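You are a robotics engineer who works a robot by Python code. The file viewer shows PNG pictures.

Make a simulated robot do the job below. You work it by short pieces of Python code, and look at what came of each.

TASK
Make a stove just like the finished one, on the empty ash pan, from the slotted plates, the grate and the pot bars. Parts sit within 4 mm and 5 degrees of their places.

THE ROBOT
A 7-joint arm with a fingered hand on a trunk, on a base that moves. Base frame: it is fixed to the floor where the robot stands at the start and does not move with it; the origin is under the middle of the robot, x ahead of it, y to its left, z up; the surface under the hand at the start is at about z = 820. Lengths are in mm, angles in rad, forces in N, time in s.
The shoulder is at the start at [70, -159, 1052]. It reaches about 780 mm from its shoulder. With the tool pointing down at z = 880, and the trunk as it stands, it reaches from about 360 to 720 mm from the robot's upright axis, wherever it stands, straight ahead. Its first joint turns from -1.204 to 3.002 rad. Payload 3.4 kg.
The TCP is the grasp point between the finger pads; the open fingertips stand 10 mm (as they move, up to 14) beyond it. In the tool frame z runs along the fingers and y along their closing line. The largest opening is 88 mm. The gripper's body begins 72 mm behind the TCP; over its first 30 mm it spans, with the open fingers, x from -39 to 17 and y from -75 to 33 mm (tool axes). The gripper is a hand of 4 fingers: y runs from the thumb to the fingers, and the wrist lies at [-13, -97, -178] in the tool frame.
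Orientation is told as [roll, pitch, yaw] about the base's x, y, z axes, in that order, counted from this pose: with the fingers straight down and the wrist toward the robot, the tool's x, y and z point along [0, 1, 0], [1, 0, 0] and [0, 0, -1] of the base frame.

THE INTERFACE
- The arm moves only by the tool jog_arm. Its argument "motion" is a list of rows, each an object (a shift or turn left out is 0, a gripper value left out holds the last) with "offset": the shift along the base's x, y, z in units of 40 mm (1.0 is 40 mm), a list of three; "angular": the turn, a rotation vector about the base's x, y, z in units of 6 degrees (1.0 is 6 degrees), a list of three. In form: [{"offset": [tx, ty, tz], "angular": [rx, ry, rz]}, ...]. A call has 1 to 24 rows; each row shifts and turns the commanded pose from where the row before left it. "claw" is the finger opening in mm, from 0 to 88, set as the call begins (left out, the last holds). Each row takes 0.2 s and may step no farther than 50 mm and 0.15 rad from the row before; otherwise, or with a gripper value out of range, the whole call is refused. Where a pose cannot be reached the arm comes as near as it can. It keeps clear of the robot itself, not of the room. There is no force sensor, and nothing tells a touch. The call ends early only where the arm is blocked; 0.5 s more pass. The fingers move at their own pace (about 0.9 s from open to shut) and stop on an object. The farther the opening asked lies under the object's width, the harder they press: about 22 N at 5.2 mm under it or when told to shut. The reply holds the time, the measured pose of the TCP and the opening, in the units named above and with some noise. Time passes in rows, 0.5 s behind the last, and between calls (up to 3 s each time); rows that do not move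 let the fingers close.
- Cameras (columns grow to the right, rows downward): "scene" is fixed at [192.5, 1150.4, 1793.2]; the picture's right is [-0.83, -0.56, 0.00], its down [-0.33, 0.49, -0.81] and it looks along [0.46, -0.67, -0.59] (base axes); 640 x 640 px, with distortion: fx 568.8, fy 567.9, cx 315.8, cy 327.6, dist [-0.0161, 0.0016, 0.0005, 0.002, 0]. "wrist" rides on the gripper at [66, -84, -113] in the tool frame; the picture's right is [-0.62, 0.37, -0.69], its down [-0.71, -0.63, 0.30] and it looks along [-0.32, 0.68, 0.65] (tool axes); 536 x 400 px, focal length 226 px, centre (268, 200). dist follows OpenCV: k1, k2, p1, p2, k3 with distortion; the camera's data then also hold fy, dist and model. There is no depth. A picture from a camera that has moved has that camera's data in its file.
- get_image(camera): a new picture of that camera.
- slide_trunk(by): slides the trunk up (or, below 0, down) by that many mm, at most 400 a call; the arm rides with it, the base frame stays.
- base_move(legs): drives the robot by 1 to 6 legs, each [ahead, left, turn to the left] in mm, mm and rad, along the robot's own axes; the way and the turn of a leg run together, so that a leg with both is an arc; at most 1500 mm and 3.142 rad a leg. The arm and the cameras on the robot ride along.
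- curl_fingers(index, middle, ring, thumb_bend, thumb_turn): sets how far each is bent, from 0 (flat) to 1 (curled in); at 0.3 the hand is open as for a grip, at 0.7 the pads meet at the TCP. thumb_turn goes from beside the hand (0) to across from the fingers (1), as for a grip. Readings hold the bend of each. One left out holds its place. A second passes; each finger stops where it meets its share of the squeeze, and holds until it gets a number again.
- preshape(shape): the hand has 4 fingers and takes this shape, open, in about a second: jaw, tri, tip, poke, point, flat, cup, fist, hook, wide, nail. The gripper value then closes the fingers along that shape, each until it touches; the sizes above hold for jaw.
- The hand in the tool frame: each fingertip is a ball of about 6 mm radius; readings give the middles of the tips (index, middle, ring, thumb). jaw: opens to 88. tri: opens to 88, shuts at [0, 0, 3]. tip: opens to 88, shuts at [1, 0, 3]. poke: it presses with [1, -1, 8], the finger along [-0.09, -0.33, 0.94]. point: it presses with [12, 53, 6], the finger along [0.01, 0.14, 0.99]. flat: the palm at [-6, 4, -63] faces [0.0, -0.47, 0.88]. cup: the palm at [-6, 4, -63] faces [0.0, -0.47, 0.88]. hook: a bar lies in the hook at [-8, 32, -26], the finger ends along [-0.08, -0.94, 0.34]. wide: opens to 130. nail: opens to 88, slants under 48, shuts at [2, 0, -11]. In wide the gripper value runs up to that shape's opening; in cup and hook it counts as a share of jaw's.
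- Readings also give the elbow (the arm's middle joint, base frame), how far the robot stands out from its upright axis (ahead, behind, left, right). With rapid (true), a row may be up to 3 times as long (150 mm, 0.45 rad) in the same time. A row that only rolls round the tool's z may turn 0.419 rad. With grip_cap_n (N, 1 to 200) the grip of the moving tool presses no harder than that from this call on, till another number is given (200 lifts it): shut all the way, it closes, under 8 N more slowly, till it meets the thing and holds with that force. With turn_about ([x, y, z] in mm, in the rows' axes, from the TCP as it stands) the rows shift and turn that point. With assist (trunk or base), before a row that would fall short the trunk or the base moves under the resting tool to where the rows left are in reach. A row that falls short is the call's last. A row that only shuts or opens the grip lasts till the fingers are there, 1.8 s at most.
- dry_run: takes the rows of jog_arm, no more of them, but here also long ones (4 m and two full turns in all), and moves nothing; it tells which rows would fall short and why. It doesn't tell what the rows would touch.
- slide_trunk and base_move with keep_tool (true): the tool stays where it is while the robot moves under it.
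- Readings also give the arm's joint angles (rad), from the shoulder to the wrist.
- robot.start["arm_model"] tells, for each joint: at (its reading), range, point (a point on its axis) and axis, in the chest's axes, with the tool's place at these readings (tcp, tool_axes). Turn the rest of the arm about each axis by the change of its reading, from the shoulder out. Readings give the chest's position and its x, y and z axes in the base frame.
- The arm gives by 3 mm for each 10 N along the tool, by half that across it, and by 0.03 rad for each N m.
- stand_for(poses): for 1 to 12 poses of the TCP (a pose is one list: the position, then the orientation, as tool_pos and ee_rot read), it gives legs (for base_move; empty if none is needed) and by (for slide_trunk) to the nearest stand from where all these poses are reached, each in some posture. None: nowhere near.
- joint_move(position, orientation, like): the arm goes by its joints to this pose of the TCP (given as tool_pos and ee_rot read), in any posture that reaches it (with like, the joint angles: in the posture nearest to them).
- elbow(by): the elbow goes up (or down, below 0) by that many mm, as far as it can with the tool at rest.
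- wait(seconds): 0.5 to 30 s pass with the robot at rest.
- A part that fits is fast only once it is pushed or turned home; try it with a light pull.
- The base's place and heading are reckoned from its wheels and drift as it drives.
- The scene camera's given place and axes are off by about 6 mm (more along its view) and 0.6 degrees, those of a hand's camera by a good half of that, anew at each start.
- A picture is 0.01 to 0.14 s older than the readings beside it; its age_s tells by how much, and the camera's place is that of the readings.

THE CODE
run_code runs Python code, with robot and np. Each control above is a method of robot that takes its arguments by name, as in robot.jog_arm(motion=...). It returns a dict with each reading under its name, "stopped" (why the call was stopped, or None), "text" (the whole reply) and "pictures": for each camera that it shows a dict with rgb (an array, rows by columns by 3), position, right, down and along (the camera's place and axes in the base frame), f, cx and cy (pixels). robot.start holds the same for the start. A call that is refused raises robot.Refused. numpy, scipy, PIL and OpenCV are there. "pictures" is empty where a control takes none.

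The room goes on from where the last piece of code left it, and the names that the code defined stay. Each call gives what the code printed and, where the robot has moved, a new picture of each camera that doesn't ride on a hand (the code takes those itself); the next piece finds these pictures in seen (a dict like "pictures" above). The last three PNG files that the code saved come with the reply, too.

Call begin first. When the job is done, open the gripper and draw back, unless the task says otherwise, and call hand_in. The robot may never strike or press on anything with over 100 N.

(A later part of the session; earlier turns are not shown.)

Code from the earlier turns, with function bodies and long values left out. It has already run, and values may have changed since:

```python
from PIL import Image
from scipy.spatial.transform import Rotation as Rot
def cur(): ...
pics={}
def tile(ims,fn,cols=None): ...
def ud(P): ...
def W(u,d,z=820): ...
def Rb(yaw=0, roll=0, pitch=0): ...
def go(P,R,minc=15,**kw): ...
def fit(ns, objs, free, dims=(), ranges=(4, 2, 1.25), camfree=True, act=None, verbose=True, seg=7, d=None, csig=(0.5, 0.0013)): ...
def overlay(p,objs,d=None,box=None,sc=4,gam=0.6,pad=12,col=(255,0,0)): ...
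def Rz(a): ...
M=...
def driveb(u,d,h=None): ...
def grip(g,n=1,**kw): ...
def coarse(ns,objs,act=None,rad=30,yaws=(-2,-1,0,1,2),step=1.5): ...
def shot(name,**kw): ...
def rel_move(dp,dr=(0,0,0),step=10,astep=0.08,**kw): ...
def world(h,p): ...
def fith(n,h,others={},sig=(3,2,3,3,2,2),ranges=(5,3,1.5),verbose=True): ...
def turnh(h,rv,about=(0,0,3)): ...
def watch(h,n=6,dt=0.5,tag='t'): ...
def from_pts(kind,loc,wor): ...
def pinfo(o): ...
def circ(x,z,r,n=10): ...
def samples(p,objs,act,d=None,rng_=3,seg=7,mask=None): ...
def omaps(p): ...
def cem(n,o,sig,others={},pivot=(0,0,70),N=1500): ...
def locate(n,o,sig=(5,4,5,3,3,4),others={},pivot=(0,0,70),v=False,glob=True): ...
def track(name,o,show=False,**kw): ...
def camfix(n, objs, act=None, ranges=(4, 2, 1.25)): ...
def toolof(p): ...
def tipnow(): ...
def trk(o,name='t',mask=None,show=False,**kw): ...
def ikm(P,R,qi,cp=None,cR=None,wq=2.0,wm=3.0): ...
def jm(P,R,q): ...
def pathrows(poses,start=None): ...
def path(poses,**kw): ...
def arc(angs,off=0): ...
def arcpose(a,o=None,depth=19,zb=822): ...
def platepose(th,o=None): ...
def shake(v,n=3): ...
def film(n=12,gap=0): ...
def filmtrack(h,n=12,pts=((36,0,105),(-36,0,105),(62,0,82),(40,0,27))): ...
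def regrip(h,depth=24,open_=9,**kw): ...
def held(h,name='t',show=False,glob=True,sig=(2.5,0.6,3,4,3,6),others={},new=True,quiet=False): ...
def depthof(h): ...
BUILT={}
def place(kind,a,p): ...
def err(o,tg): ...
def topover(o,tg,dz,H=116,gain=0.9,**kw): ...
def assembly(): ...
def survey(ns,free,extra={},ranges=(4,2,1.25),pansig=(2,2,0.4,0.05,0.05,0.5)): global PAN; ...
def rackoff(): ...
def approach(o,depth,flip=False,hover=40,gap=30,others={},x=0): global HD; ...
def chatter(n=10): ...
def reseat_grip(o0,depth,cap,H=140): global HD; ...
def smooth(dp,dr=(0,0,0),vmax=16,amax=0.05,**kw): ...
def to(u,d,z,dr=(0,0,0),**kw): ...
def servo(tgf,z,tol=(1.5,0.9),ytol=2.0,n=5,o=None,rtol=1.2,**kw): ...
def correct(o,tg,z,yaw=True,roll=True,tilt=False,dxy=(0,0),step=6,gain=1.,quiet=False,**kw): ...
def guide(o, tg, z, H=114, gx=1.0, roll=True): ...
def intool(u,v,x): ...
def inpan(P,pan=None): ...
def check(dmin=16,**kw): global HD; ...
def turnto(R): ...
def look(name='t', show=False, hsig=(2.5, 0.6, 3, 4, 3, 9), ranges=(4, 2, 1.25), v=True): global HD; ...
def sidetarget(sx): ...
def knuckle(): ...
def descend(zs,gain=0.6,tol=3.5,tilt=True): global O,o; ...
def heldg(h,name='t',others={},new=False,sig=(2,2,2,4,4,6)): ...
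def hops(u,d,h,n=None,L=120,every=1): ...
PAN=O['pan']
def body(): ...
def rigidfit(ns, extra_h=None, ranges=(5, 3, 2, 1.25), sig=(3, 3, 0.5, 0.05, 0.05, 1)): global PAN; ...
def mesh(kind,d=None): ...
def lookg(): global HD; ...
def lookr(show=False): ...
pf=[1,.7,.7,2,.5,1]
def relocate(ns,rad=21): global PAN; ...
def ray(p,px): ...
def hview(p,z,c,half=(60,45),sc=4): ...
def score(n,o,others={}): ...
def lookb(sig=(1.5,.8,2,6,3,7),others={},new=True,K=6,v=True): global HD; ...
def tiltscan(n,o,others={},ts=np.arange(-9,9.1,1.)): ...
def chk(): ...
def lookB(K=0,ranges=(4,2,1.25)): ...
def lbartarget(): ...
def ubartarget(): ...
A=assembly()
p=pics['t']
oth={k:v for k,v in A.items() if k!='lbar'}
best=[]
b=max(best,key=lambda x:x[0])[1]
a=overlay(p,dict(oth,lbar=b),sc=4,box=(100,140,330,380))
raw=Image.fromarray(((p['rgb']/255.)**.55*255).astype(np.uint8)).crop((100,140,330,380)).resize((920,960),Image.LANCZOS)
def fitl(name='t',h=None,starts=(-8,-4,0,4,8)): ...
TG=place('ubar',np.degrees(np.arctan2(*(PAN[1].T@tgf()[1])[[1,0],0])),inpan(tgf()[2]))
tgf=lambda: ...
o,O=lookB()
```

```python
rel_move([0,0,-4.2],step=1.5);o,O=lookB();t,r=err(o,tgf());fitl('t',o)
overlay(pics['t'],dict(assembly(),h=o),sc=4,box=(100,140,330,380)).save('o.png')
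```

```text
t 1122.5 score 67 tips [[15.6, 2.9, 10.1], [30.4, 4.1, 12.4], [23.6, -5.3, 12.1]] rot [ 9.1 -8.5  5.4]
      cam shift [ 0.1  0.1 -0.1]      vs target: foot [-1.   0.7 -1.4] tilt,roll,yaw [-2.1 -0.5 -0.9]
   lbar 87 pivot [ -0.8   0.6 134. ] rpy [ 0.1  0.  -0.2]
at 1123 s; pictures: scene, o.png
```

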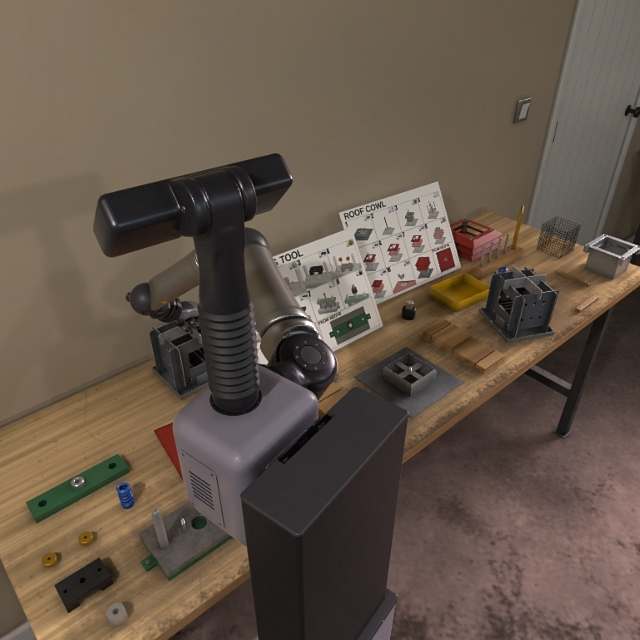

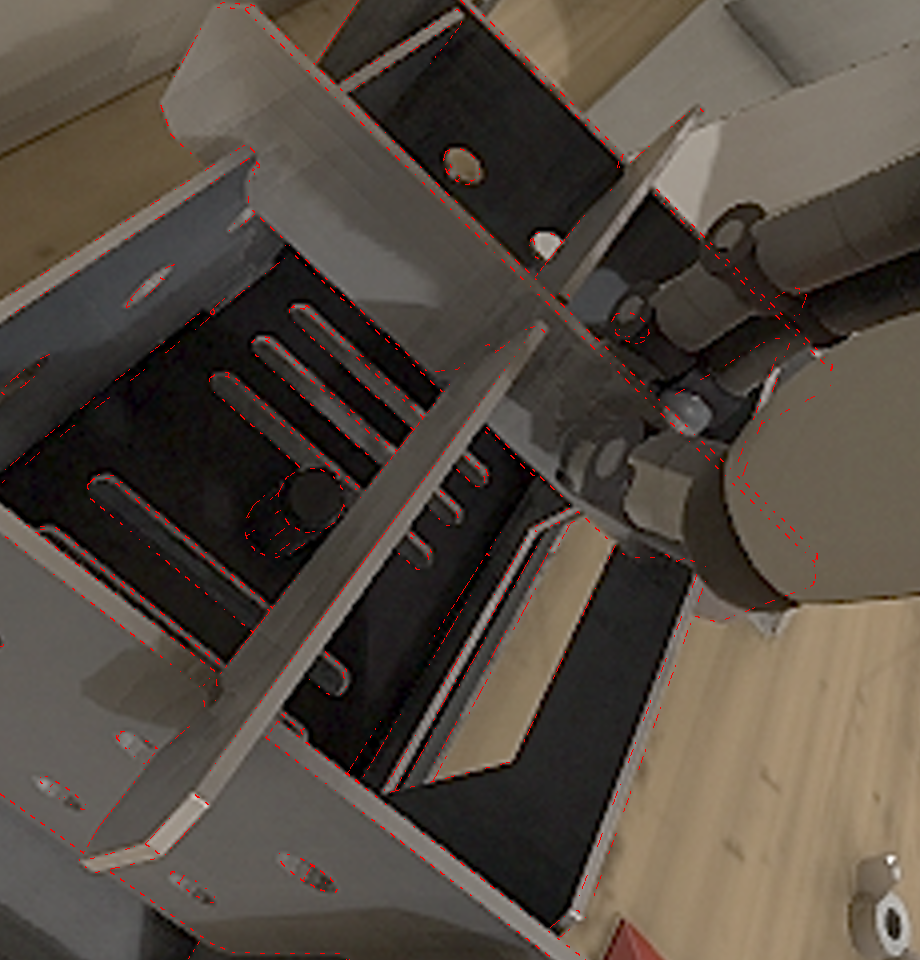

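```python
BUILT['ubar']=('ubar',PAN[1].T@TG[1],inpan(TG[2]))
grip(20,n=2);shot('g0',save=False)
print([inpan(toolof(pics['g0'])[0]+toolof(pics['g0'])[1]@v).round(1) for v in pics['g0']['tips']])
rel_move([0,0,40],step=5);shot('g1',save=False)
grip(45,grip_cap_n=200)
rel_move(PAN[1]@[-15,-35,5],step=12);shot('g2',save=False)
rel_move(PAN[1]@[-45,0,0],step=12);shot('g3',save=False)
rel_move(PAN[1]@[0,60,0],step=12);shot('g4',save=False)
rel_move(PAN[1]@[10,-110,0],step=12);shot('g5',save=False)
bf=[1,1,1,4,1,1]
for i in range(2): O,cs=survey(['g0','g1','g2','g3','g4','g5'],dict(lbar=bf,ubar=bf,back=pf,front=pf,sideR=pf,sideL=pf,grate=[2,2,1,1,1,2]))
tile([overlay(cs[i],O,sc=3,box=(10,70,330,380)) for i in(2,4)],'o.png')
```

```text
gap 20.5 bend [0.61, 0.61, 0.95, 0.6, 1.0] tips [[7.4, 16.1, 2.7], [-7.4, 17.0, 3.2], [-21.2, -5.8, -47.6], [0.0, -15.2, 2.4]]
[array([ 15.2, -13.9, 147.9]), array([ 17.3, -28.4, 145.5]), array([-10.1, -50.7, 190.7]), array([-15.3, -23.1, 143.2])]
gap 43.9 bend [0.5, 0.5, 0.95, 0.51, 1.0] tips [[7.3, 27.8, 2.4], [-7.1, 27.8, 3.4], [-21.2, -5.8, -47.6], [-0.3, -29.2, 1.9]]
pan [1124.65  345.3   819.95] [636.18 577.81] -107.28
   back foot [-0.1 50.   1.6] top [  0.2  50.  141.6] rpy [ -0.   -0.1 179.7]
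   front foot [ -0.4 -49.9   1.6] top [ -0.2 -49.7 141.6] rpy [-0.1  0.1  0.3]
   sideR foot [63.7 -0.1 25.8] top [ 59.9  -0.1 141.7] rpy [  1.9  -0.  -89.7]
   grate foot [-0.7  0.5 42.5] top [-0.7  0.5 42.5] rpy [ 0.2 -0.1 -1. ]
   sideL foot [-61.6   0.4  25.8] top [-61.6   0.3 141.8] rpy [ -0.    0.1 -90.2]
   lbar foot [ -0.1   0.7 125.8] top [ -0.    0.6 157.8] rpy [ 0.1  0.  -0.1]
   ubar foot [  0.    0.5 125.5] top [  0.3   0.5 157.5] rpy [ -0.5  -0.1 -90.6]
pan [1124.71  345.38  820.01] [636.27 577.84] -107.28
   back foot [-0.  50.1  1.5] top [  0.3  50.  141.5] rpy [ -0.   -0.1 179.7]
   front foot [ -0.4 -49.8   1.5] top [ -0.  -49.7 141.5] rpy [-0.   0.2  0.3]
   sideR foot [64.7  0.3 25.4] top [ 60.4  -0.3 141.3] rpy [  2.2   0.3 -89.3]
   grate foot [-0.5  0.4 42.1] top [-0.5  0.4 42.1] rpy [ 0.1 -0.2 -0.9]
   sideL foot [-61.6   0.4  25.8] top [-61.5   0.2 141.8] rpy [ -0.1   0.1 -90.2]
   lbar foot [  0.    0.6 125.7] top [  0.1   0.6 157.7] rpy [ 0.1  0.1 -0.1]
   ubar foot [  0.2   0.5 125.4] top [  0.5   0.4 157.4] rpy [ -0.6   0.1 -90.6]
at 1136 s; pictures: scene, o.png
```

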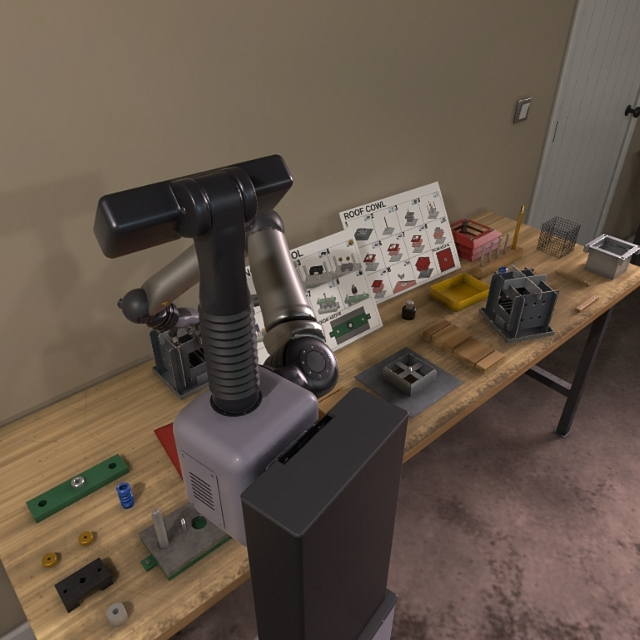

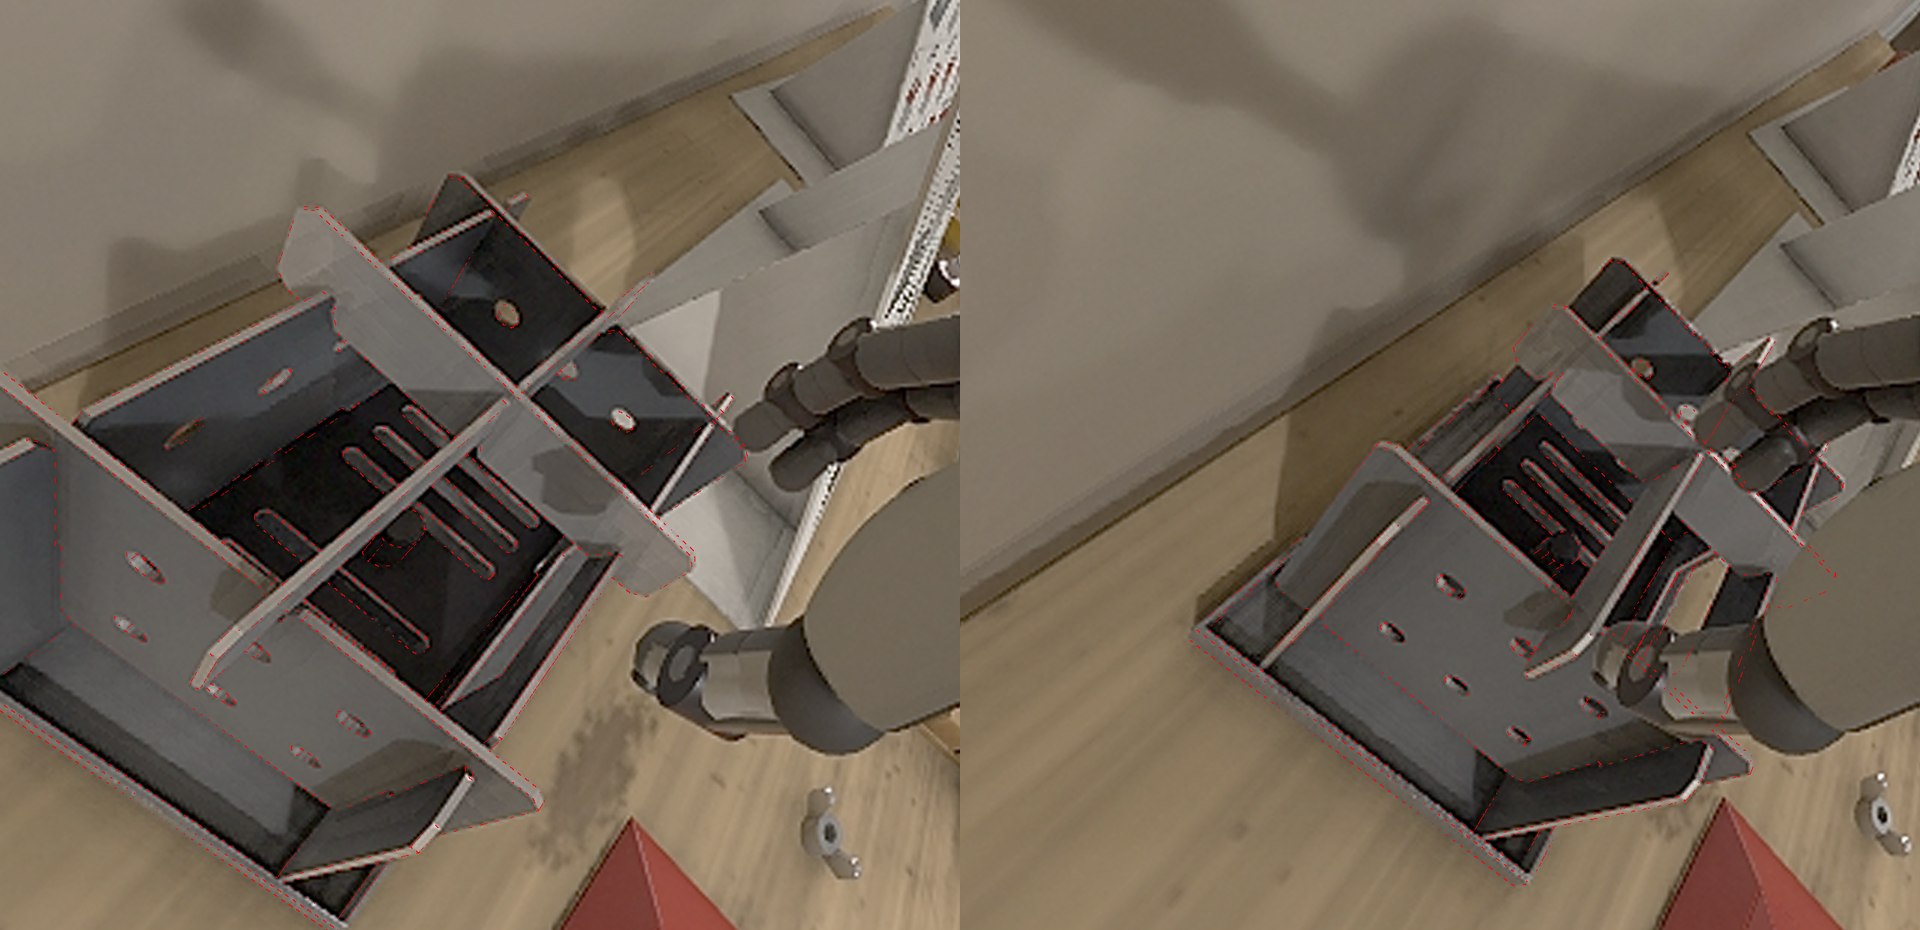

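```python
grip(70)
rel_move([0,0,20],step=12)
go(W(690,440,1040),Rb(-45),step=25);shot('f0',save=False)
go(W(660,430,1035),Rb(0),step=25);shot('f1',save=False)
go(W(615,420,1020),Rb(0),step=20);shot('f2',save=False)
go(W(640,470,1020),Rb(5),step=20);shot('f3',save=False)
go(W(700,430,1000),Rb(-10),step=20);shot('f4',save=False)
BUILT['sideR']=('side',Rz(-90),np.array([62.,0,25.7]))
ns=['f0','f1','f2','f3','f4','g2','g5']
for i in range(2): O,cs=survey(ns,dict(lbar=bf,ubar=bf,back=pf,front=pf,sideR=pf,sideL=pf,grate=[2,2,1,1,1,2]),ranges=(3,2,1.25))
tile([overlay(cs[i],O,sc=4) for i in(0,1,2,4)],'o.png',2)
print(list(pics))
```

```text
gap 67.5 bend [0.39, 0.39, 0.95, 0.4, 0.99] tips [[8.7, 41.2, 3.1], [-7.2, 41.3, 3.5], [-21.2, -5.8, -47.6], [-0.4, -41.4, 2.6]]
at [1005.2  435.7 1039.9] [ -0.06  -0.23 -60.85] err [ 1.58 -1.27  0.1 ] [0.23 0.06 0.19] gap 67.6
   clear {'card': 95, 'wall': 207, 'bench': 210} q [2.597, 0.874, 0.422, 2.164, 1.309, 1.307, -1.098]
at [ 988.8  407.3 1033.9] [ -0.06  -0.4  -15.58] err [0.25 0.94 1.1 ] [ 0.16  0.37 -0.08] gap 67.6
   clear {'card': 75, 'wall': 198, 'bench': 204} q [2.833, 1.655, 0.387, 2.238, 1.068, 1.237, -2.272]
at [ 967.8  367.8 1020.5] [  0.06   0.4  -15.81] err [-0.53 -0.19 -0.5 ] [-0.16 -0.37  0.15] gap 67.6
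   clear {'card': 43, 'wall': 207, 'bench': 190} q [2.59, 1.845, 0.672, 2.21, 1.059, 1.278, -2.485]
at [1020.7  379.9 1019.6] [  0.11   0.   -10.31] err [ 1.47 -1.72  0.4 ] [-0.11  0.02 -0.35] gap 67.6
   clear {'card': 48, 'wall': 159, 'bench': 190} q [2.583, 1.511, 0.518, 2.039, 1.192, 0.986, -2.428]
at [1001.1  445.9 1000.3] [ -0.17  -0.17 -25.67] err [-1.25  0.86 -0.3 ] [0.23 0.08 0.01] gap 67.6
   clear {'card': 102, 'wall': 199, 'bench': 170} q [2.429, 1.312, 0.555, 2.272, 0.941, 1.147, -1.709]
pan [1124.6   345.01  819.58] [635.89 577.83] -107.3
   back foot [-0.2 50.   2.1] top [  0.3  50.1 142.1] rpy [  0.   -0.2 179.8]
   front foot [ -0.5 -49.7   2.2] top [ -0.2 -49.6 142.2] rpy [-0.1  0.1  0.3]
   sideR foot [62.9  1.5 25.3] top [ 61.9   0.2 141.2] rpy [  0.5   0.6 -89.9]
   grate foot [-0.7  0.6 43. ] top [-0.7  0.6 43. ] rpy [ 0.1  0.  -1. ]
   sideL foot [-61.7   0.3  26.4] top [-61.6   0.4 142.4] rpy [ -0.1  -0.  -90.2]
   lbar foot [ -0.    0.8 126. ] top [  0.    0.8 158. ] rpy [-0.   0.1 -0. ]
   ubar foot [ -0.2   0.4 126.4] top [  0.    0.4 158.4] rpy [ -0.4   0.  -90.5]
pan [1124.63  344.81  819.46] [635.71 577.91] -107.31
   back foot [-0.4 50.   2.1] top [  0.6  50.2 142.1] rpy [  0.1  -0.4 179.9]
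   front foot [ -0.5 -49.7   2.3] top [ -0.2 -49.5 142.3] rpy [-0.1  0.1  0.3]
   sideR foot [63.1  1.7 25.3] top [ 62.    0.2 141.3] rpy [  0.5   0.7 -89.9]
   grate foot [-0.8  0.7 43.2] top [-0.8  0.7 43.2] rpy [ 0.2  0.  -0.9]
   sideL foot [-61.8   0.3  26.6] top [-61.6   0.4 142.6] rpy [ -0.1  -0.1 -90.2]
   lbar foot [ -0.1   0.8 126.1] top [  0.    0.8 158.1] rpy [ 0.   0.1 -0. ]
   ubar foot [ -0.2   0.4 126.5] top [ -0.    0.4 158.5] rpy [ -0.3   0.  -90.5]
['s1', 'w0', 's2', 's3', 's4', 'g2', 'g3', 's5', 's7', 'r1', 'r2', 'r3', 'f1', 'f2', 'l0', 'l1', 'l2', 'l3', 'p0', 'p1', 'p2', 'p3', 'b1', 'b2', 'b3', 'h0', 'b4', 'b5', 'b6', 'b7', 'b8', 'b9', 't', 'c0', 'd0', 'd1', 'd2', 'h_tri', 'h_tip', 'e0', 'h1', 'e1', 'e2', 'e3', 'e4', 'e5', 'e6', 'e7', 'c1', 'c2', 'l4', 'l5', 'c3', 'c4', 'l6', 'l7', 'g4', 'g5', 'g0', 'g1', 'g6', 'a1', 'a2', 'a3', 'r4', 'r5', 'f0', 'f3', 'f4']
at 1149 s; pictures: scene, o.png
```

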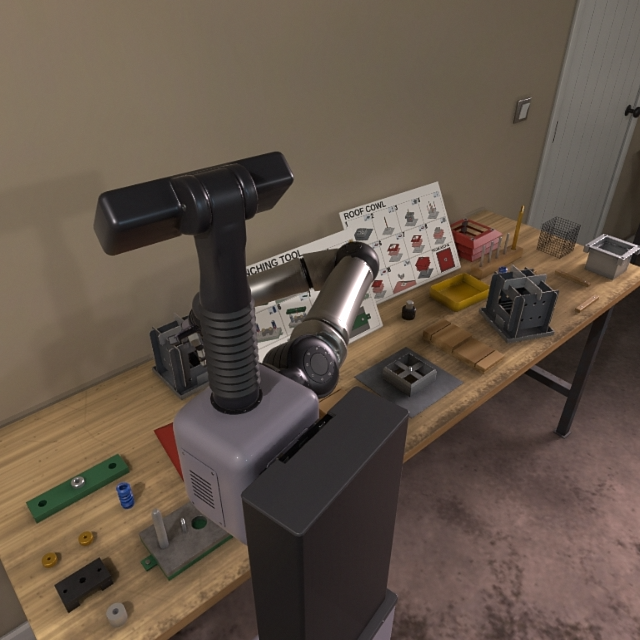

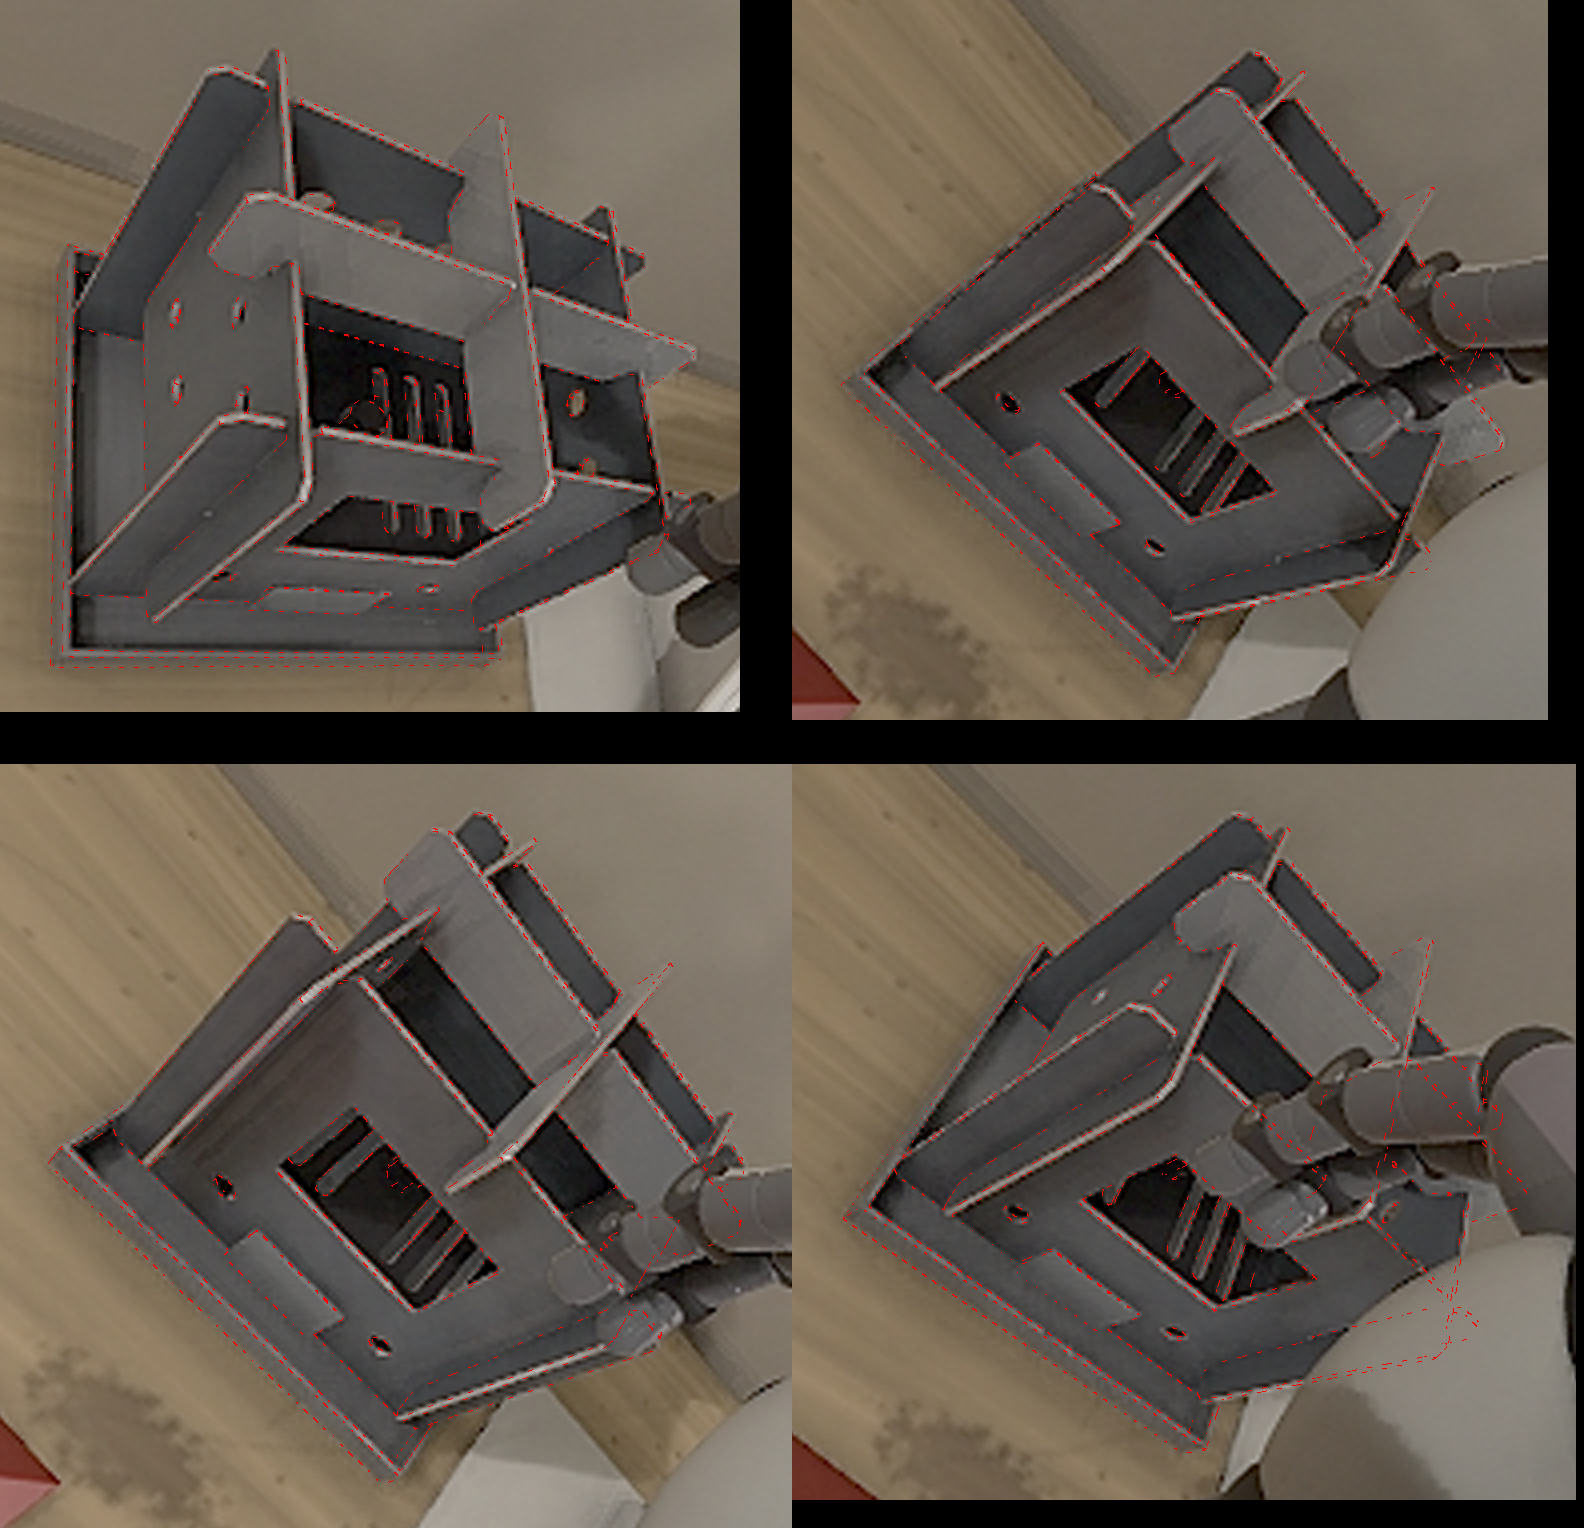

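```python
go(W(740,410,1060),Rb(5),step=20)
driveb(850,-200,0)
driveb(240,-320,0)
print(ud(cur()[0]),cur()[0][2])
ms=[]
for i,(u,d,z,y) in enumerate([(-20,170,1060,-20),(-60,150,1075,-40),(-120,130,1090,-50)]):
    try: go(W(u,d,z),Rb(y),step=20);shot('m%d'%i,save=False);ms.append('m%d'%i)
    except Exception as e: print('skip',str(e)[:200])
cand=[k for k,v in globals().items() if isinstance(v,dict) and 'pan' in v and isinstance(v['pan'],tuple) and abs(ud(v['pan'][2])[0]+181)<40]
print(cand,[(ud(globals()[k]['pan'][2]),list(globals()[k])) for k in cand])
tile([Image.fromarray(((pics[n]['rgb']/255.)**.6*255).astype(np.uint8)).resize((804,600),Image.LANCZOS) for n in ms],'o.png',2)
```

```text
at [ 992.2  490.9 1061.6] [  0.    -0.06 -10.83] err [-0.81 -0.22 -1.6 ] [0.01 0.06 0.17] gap 67.6
   clear {'card': 164, 'wall': 216, 'bench': 232} q [2.587, 1.319, 0.635, 2.339, 1.183, 1.148, -1.995]
q [2.587, 1.318, 0.637, 2.335, 1.19, 1.148, -1.997] elbow [450.9, 313.6, 1264.3] chest [435.2, 757.6, 1202.5] base [437.3, 761.2, -0.275]
tool [798.7, 436.6, 1061.8] [  0.06   0.06 -20.74]
q [2.587, 1.314, 0.637, 2.335, 1.19, 1.148, -1.995] elbow [156.3, -258.9, 1264.6] chest [143.2, 188.9, 1203.1] base [141.7, 188.8, -0.282]
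tool [504.7, -134.6, 1062.5] [  0.     0.11 -21.03]
[  6.65 110.37] 1062.5
at [ 555.  -177.6 1059.9] [  0.     0.17 -35.7 ] err [0.07 1.2  0.1 ] [-0.1  -0.14  0.03] gap 67.6
   clear {'card': 311, 'wall': 463, 'bench': 230} q [2.457, 1.086, 0.661, 2.082, 1.208, 1.108, -1.782]
at [ 525.  -209.9 1075.2] [ -0.06   0.   -55.58] err [ 0.01  0.38 -0.2 ] [ 0.03 -0.05 -0.09] gap 67.6
   clear {'card': 363, 'wall': 492, 'bench': 245} q [2.546, 1.122, 0.628, 2.101, 1.222, 1.344, -1.545]
at [ 489.5 -262.8 1090.3] [  0.34  -0.17 -65.83] err [ 0.05  0.9  -0.3 ] [0.02 0.38 0.17] gap 67.6
   clear {'card': 395, 'wall': 518, 'bench': 260} q [2.681, 1.286, 0.564, 2.075, 1.185, 1.492, -1.59]
['M'] [(array([-180.09,  132.82]), ['pan', 'back', 'front', 'sideA', 'sideB', 'lbar', 'ubar', 'grate'])]
at 1162 s; pictures: scene, o.png
```

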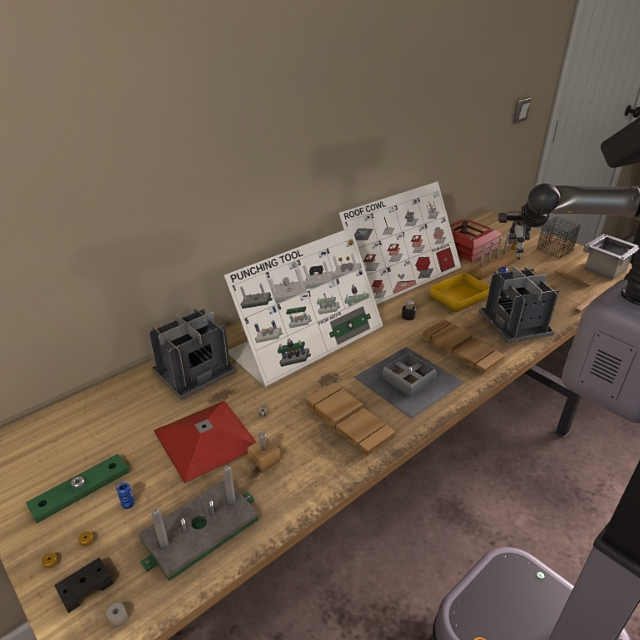

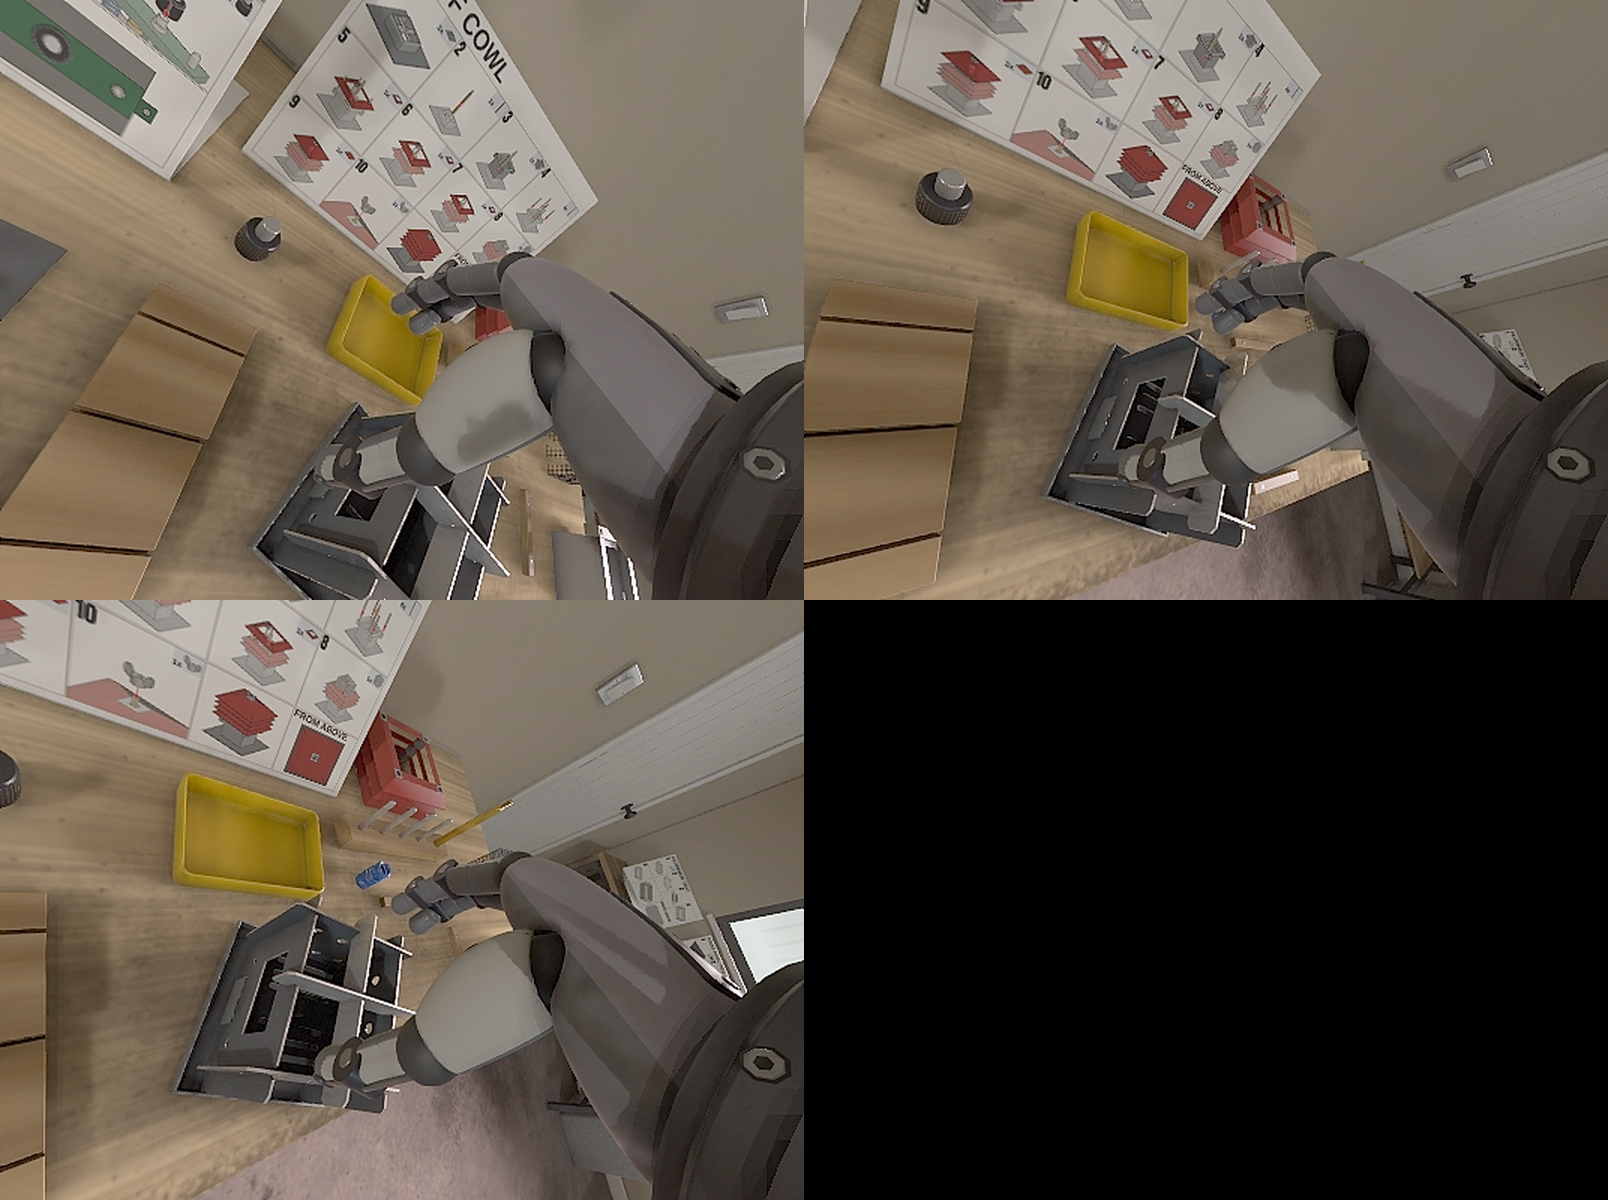

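```python
Rm=M['front'][1];Rm=Rz(np.degrees(np.arctan2(Rm[1,0],Rm[0,0])));tm=M['pan'][2]
mine=dict(pan=('pan',Rm,tm),**{k:(v[0],Rm@v[1],tm+Rm@v[2]) for k,v in BUILT.items()})
mine=coarse(ms,mine,rad=21)
Pm=mine['pan'];O,dd,cs=fit(ms,dict(a=('asm',Pm[1],Pm[2])),dict(a=[3,3,.5,.05,.05,1]),ranges=(4,2,1.25),seg=5)
Rm,tm=O['a'][1:];mine=dict(pan=('pan',Rm,tm),**{k:(v[0],Rm@v[1],tm+Rm@v[2]) for k,v in BUILT.items()})
tile([overlay(cs[i],mine,sc=5) for i in(1,2)],'o.png')
go(W(30,130,1090),Rb(0),step=25);grip(88)
driveb(240,-400,0)
s_=robot.get_image(camera='scene')['pictures']['scene']['rgb'];s0=robot.start['pictures']['scene']['rgb']
tile([Image.fromarray(x).crop((0,170,640,640)).resize((960,705),Image.LANCZOS) for x in(s0,s_)],'o2.png')
```

```text
coarse [-19.5 -10.5   0. ] -2 score 1460.0 next 1065.0
n [217, 230, 363] med 0.24 inl 0.76
   a d [ 0.34 -1.19 -0.99 -0.23  0.05  0.11] sd [0.39 0.37 0.28 0.04 0.04 0.05]
at [ 531.1 -116.  1088.6] [ -0.52   0.06 -15.93] err [-1.05 -1.45  1.4 ] [ 0.48 -0.2   0.27] gap 67.6
   clear {'card': 332, 'wall': 497, 'bench': 259} q [2.58, 1.157, 0.7, 2.25, 1.328, 1.073, -2.054]
gap 86.6 bend [0.32, 0.3, 0.95, 0.33, 0.98] tips [[7.6, 46.4, 3.3], [-7.2, 49.7, 2.8], [-21.2, -5.8, -47.6], [0.0, -50.8, 0.7]]
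q [2.581, 1.162, 0.702, 2.248, 1.333, 1.068, -2.056] elbow [116.2, -205.9, 1300.8] chest [75.5, 225.9, 1202.4] base [75.2, 222.6, -0.275]
tool [463.0, -75.5, 1089.9] [  0.11  -0.06 -15.93]
at 1166 s; pictures: scene, o.png, o2.png
```

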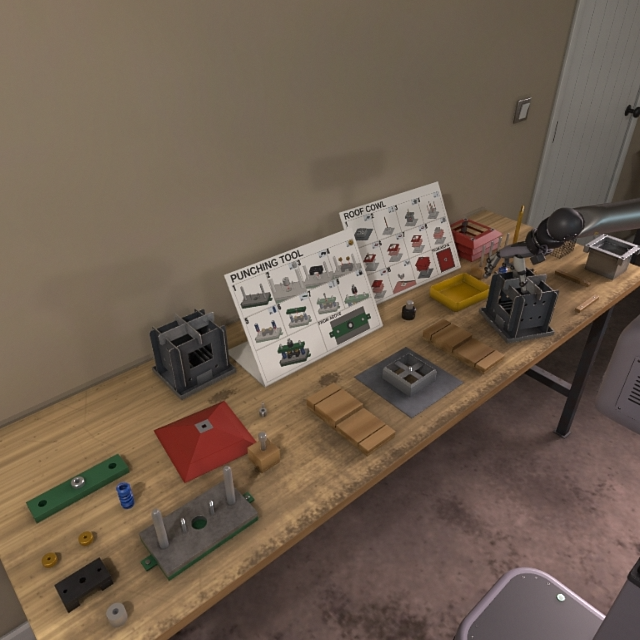

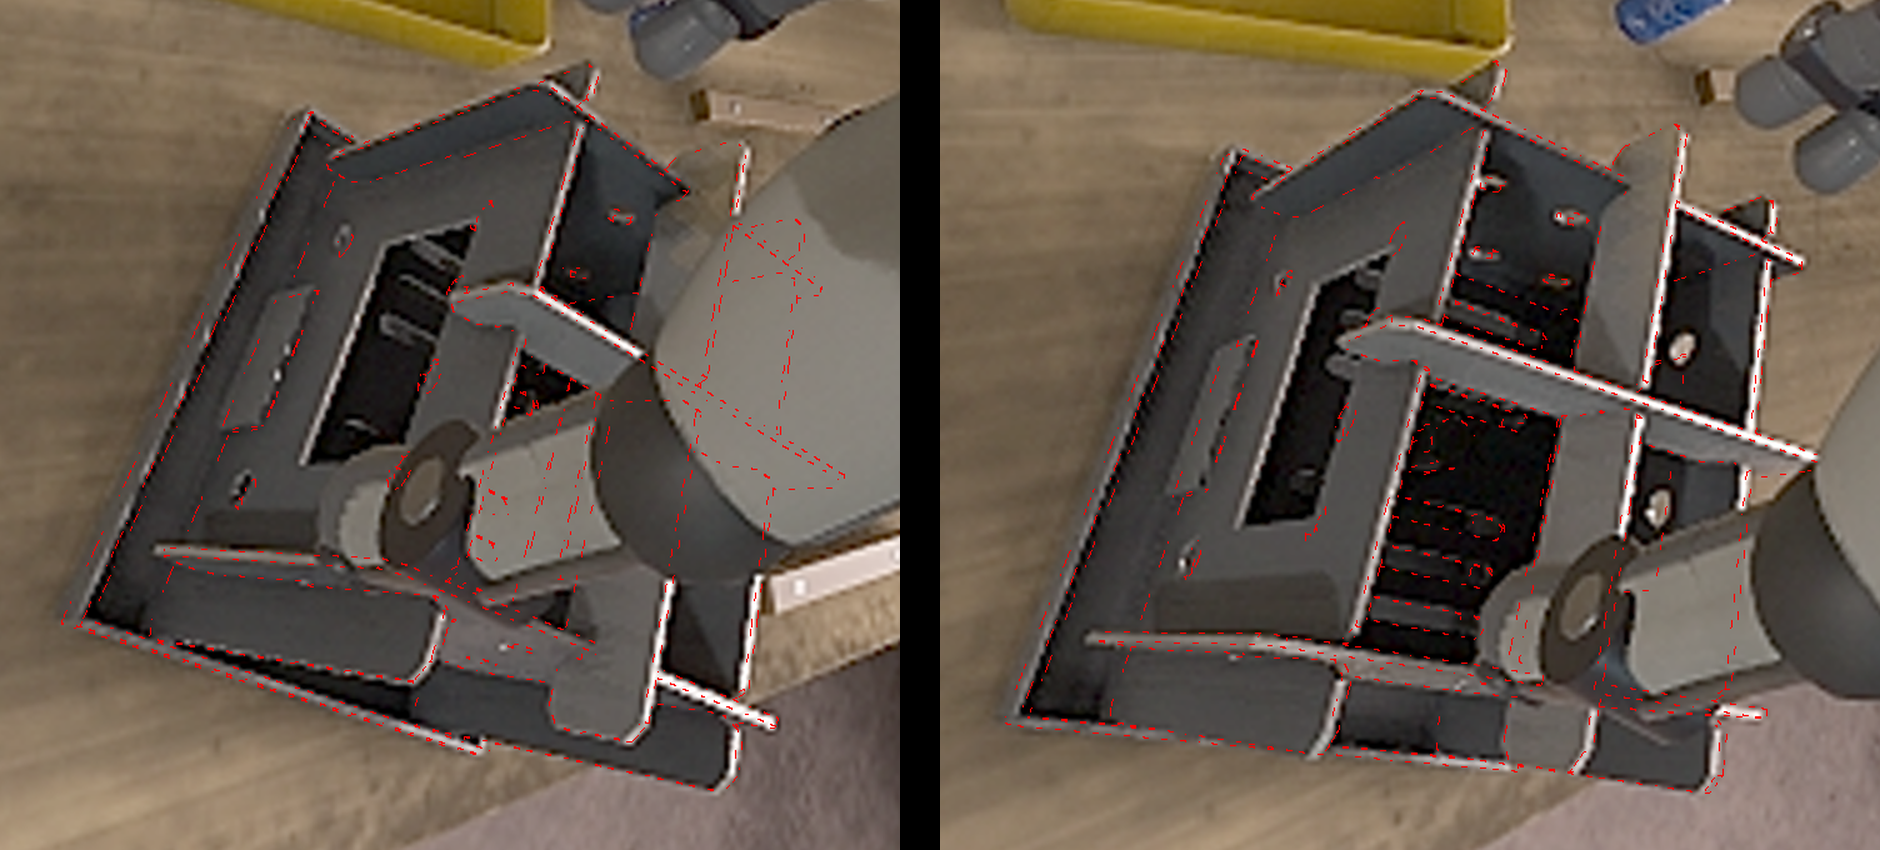

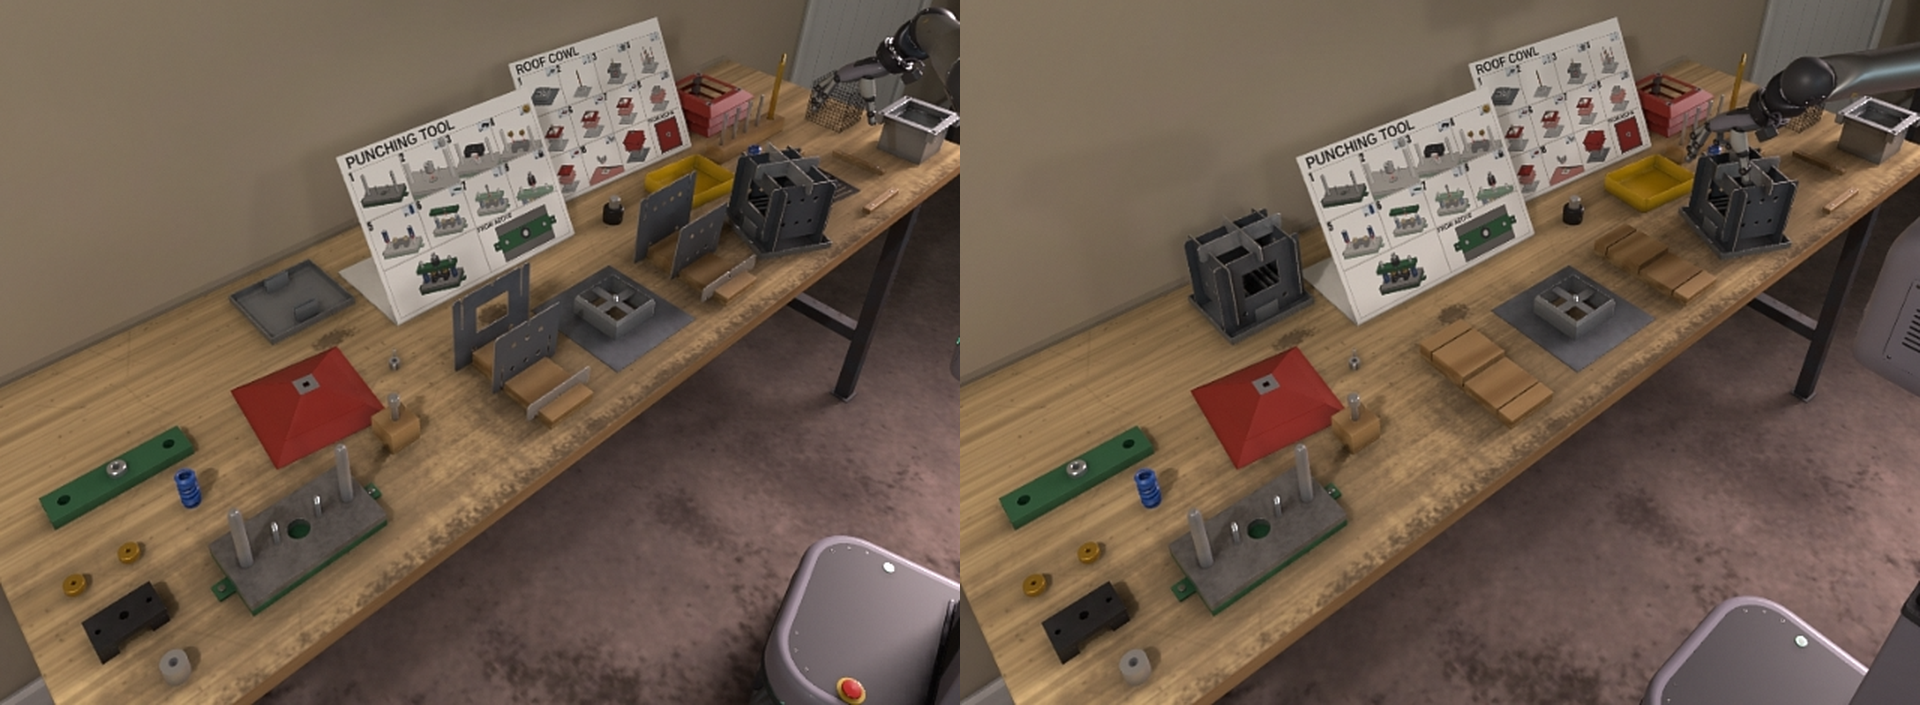

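Request:
hand_in()

```text
Handed in.
```

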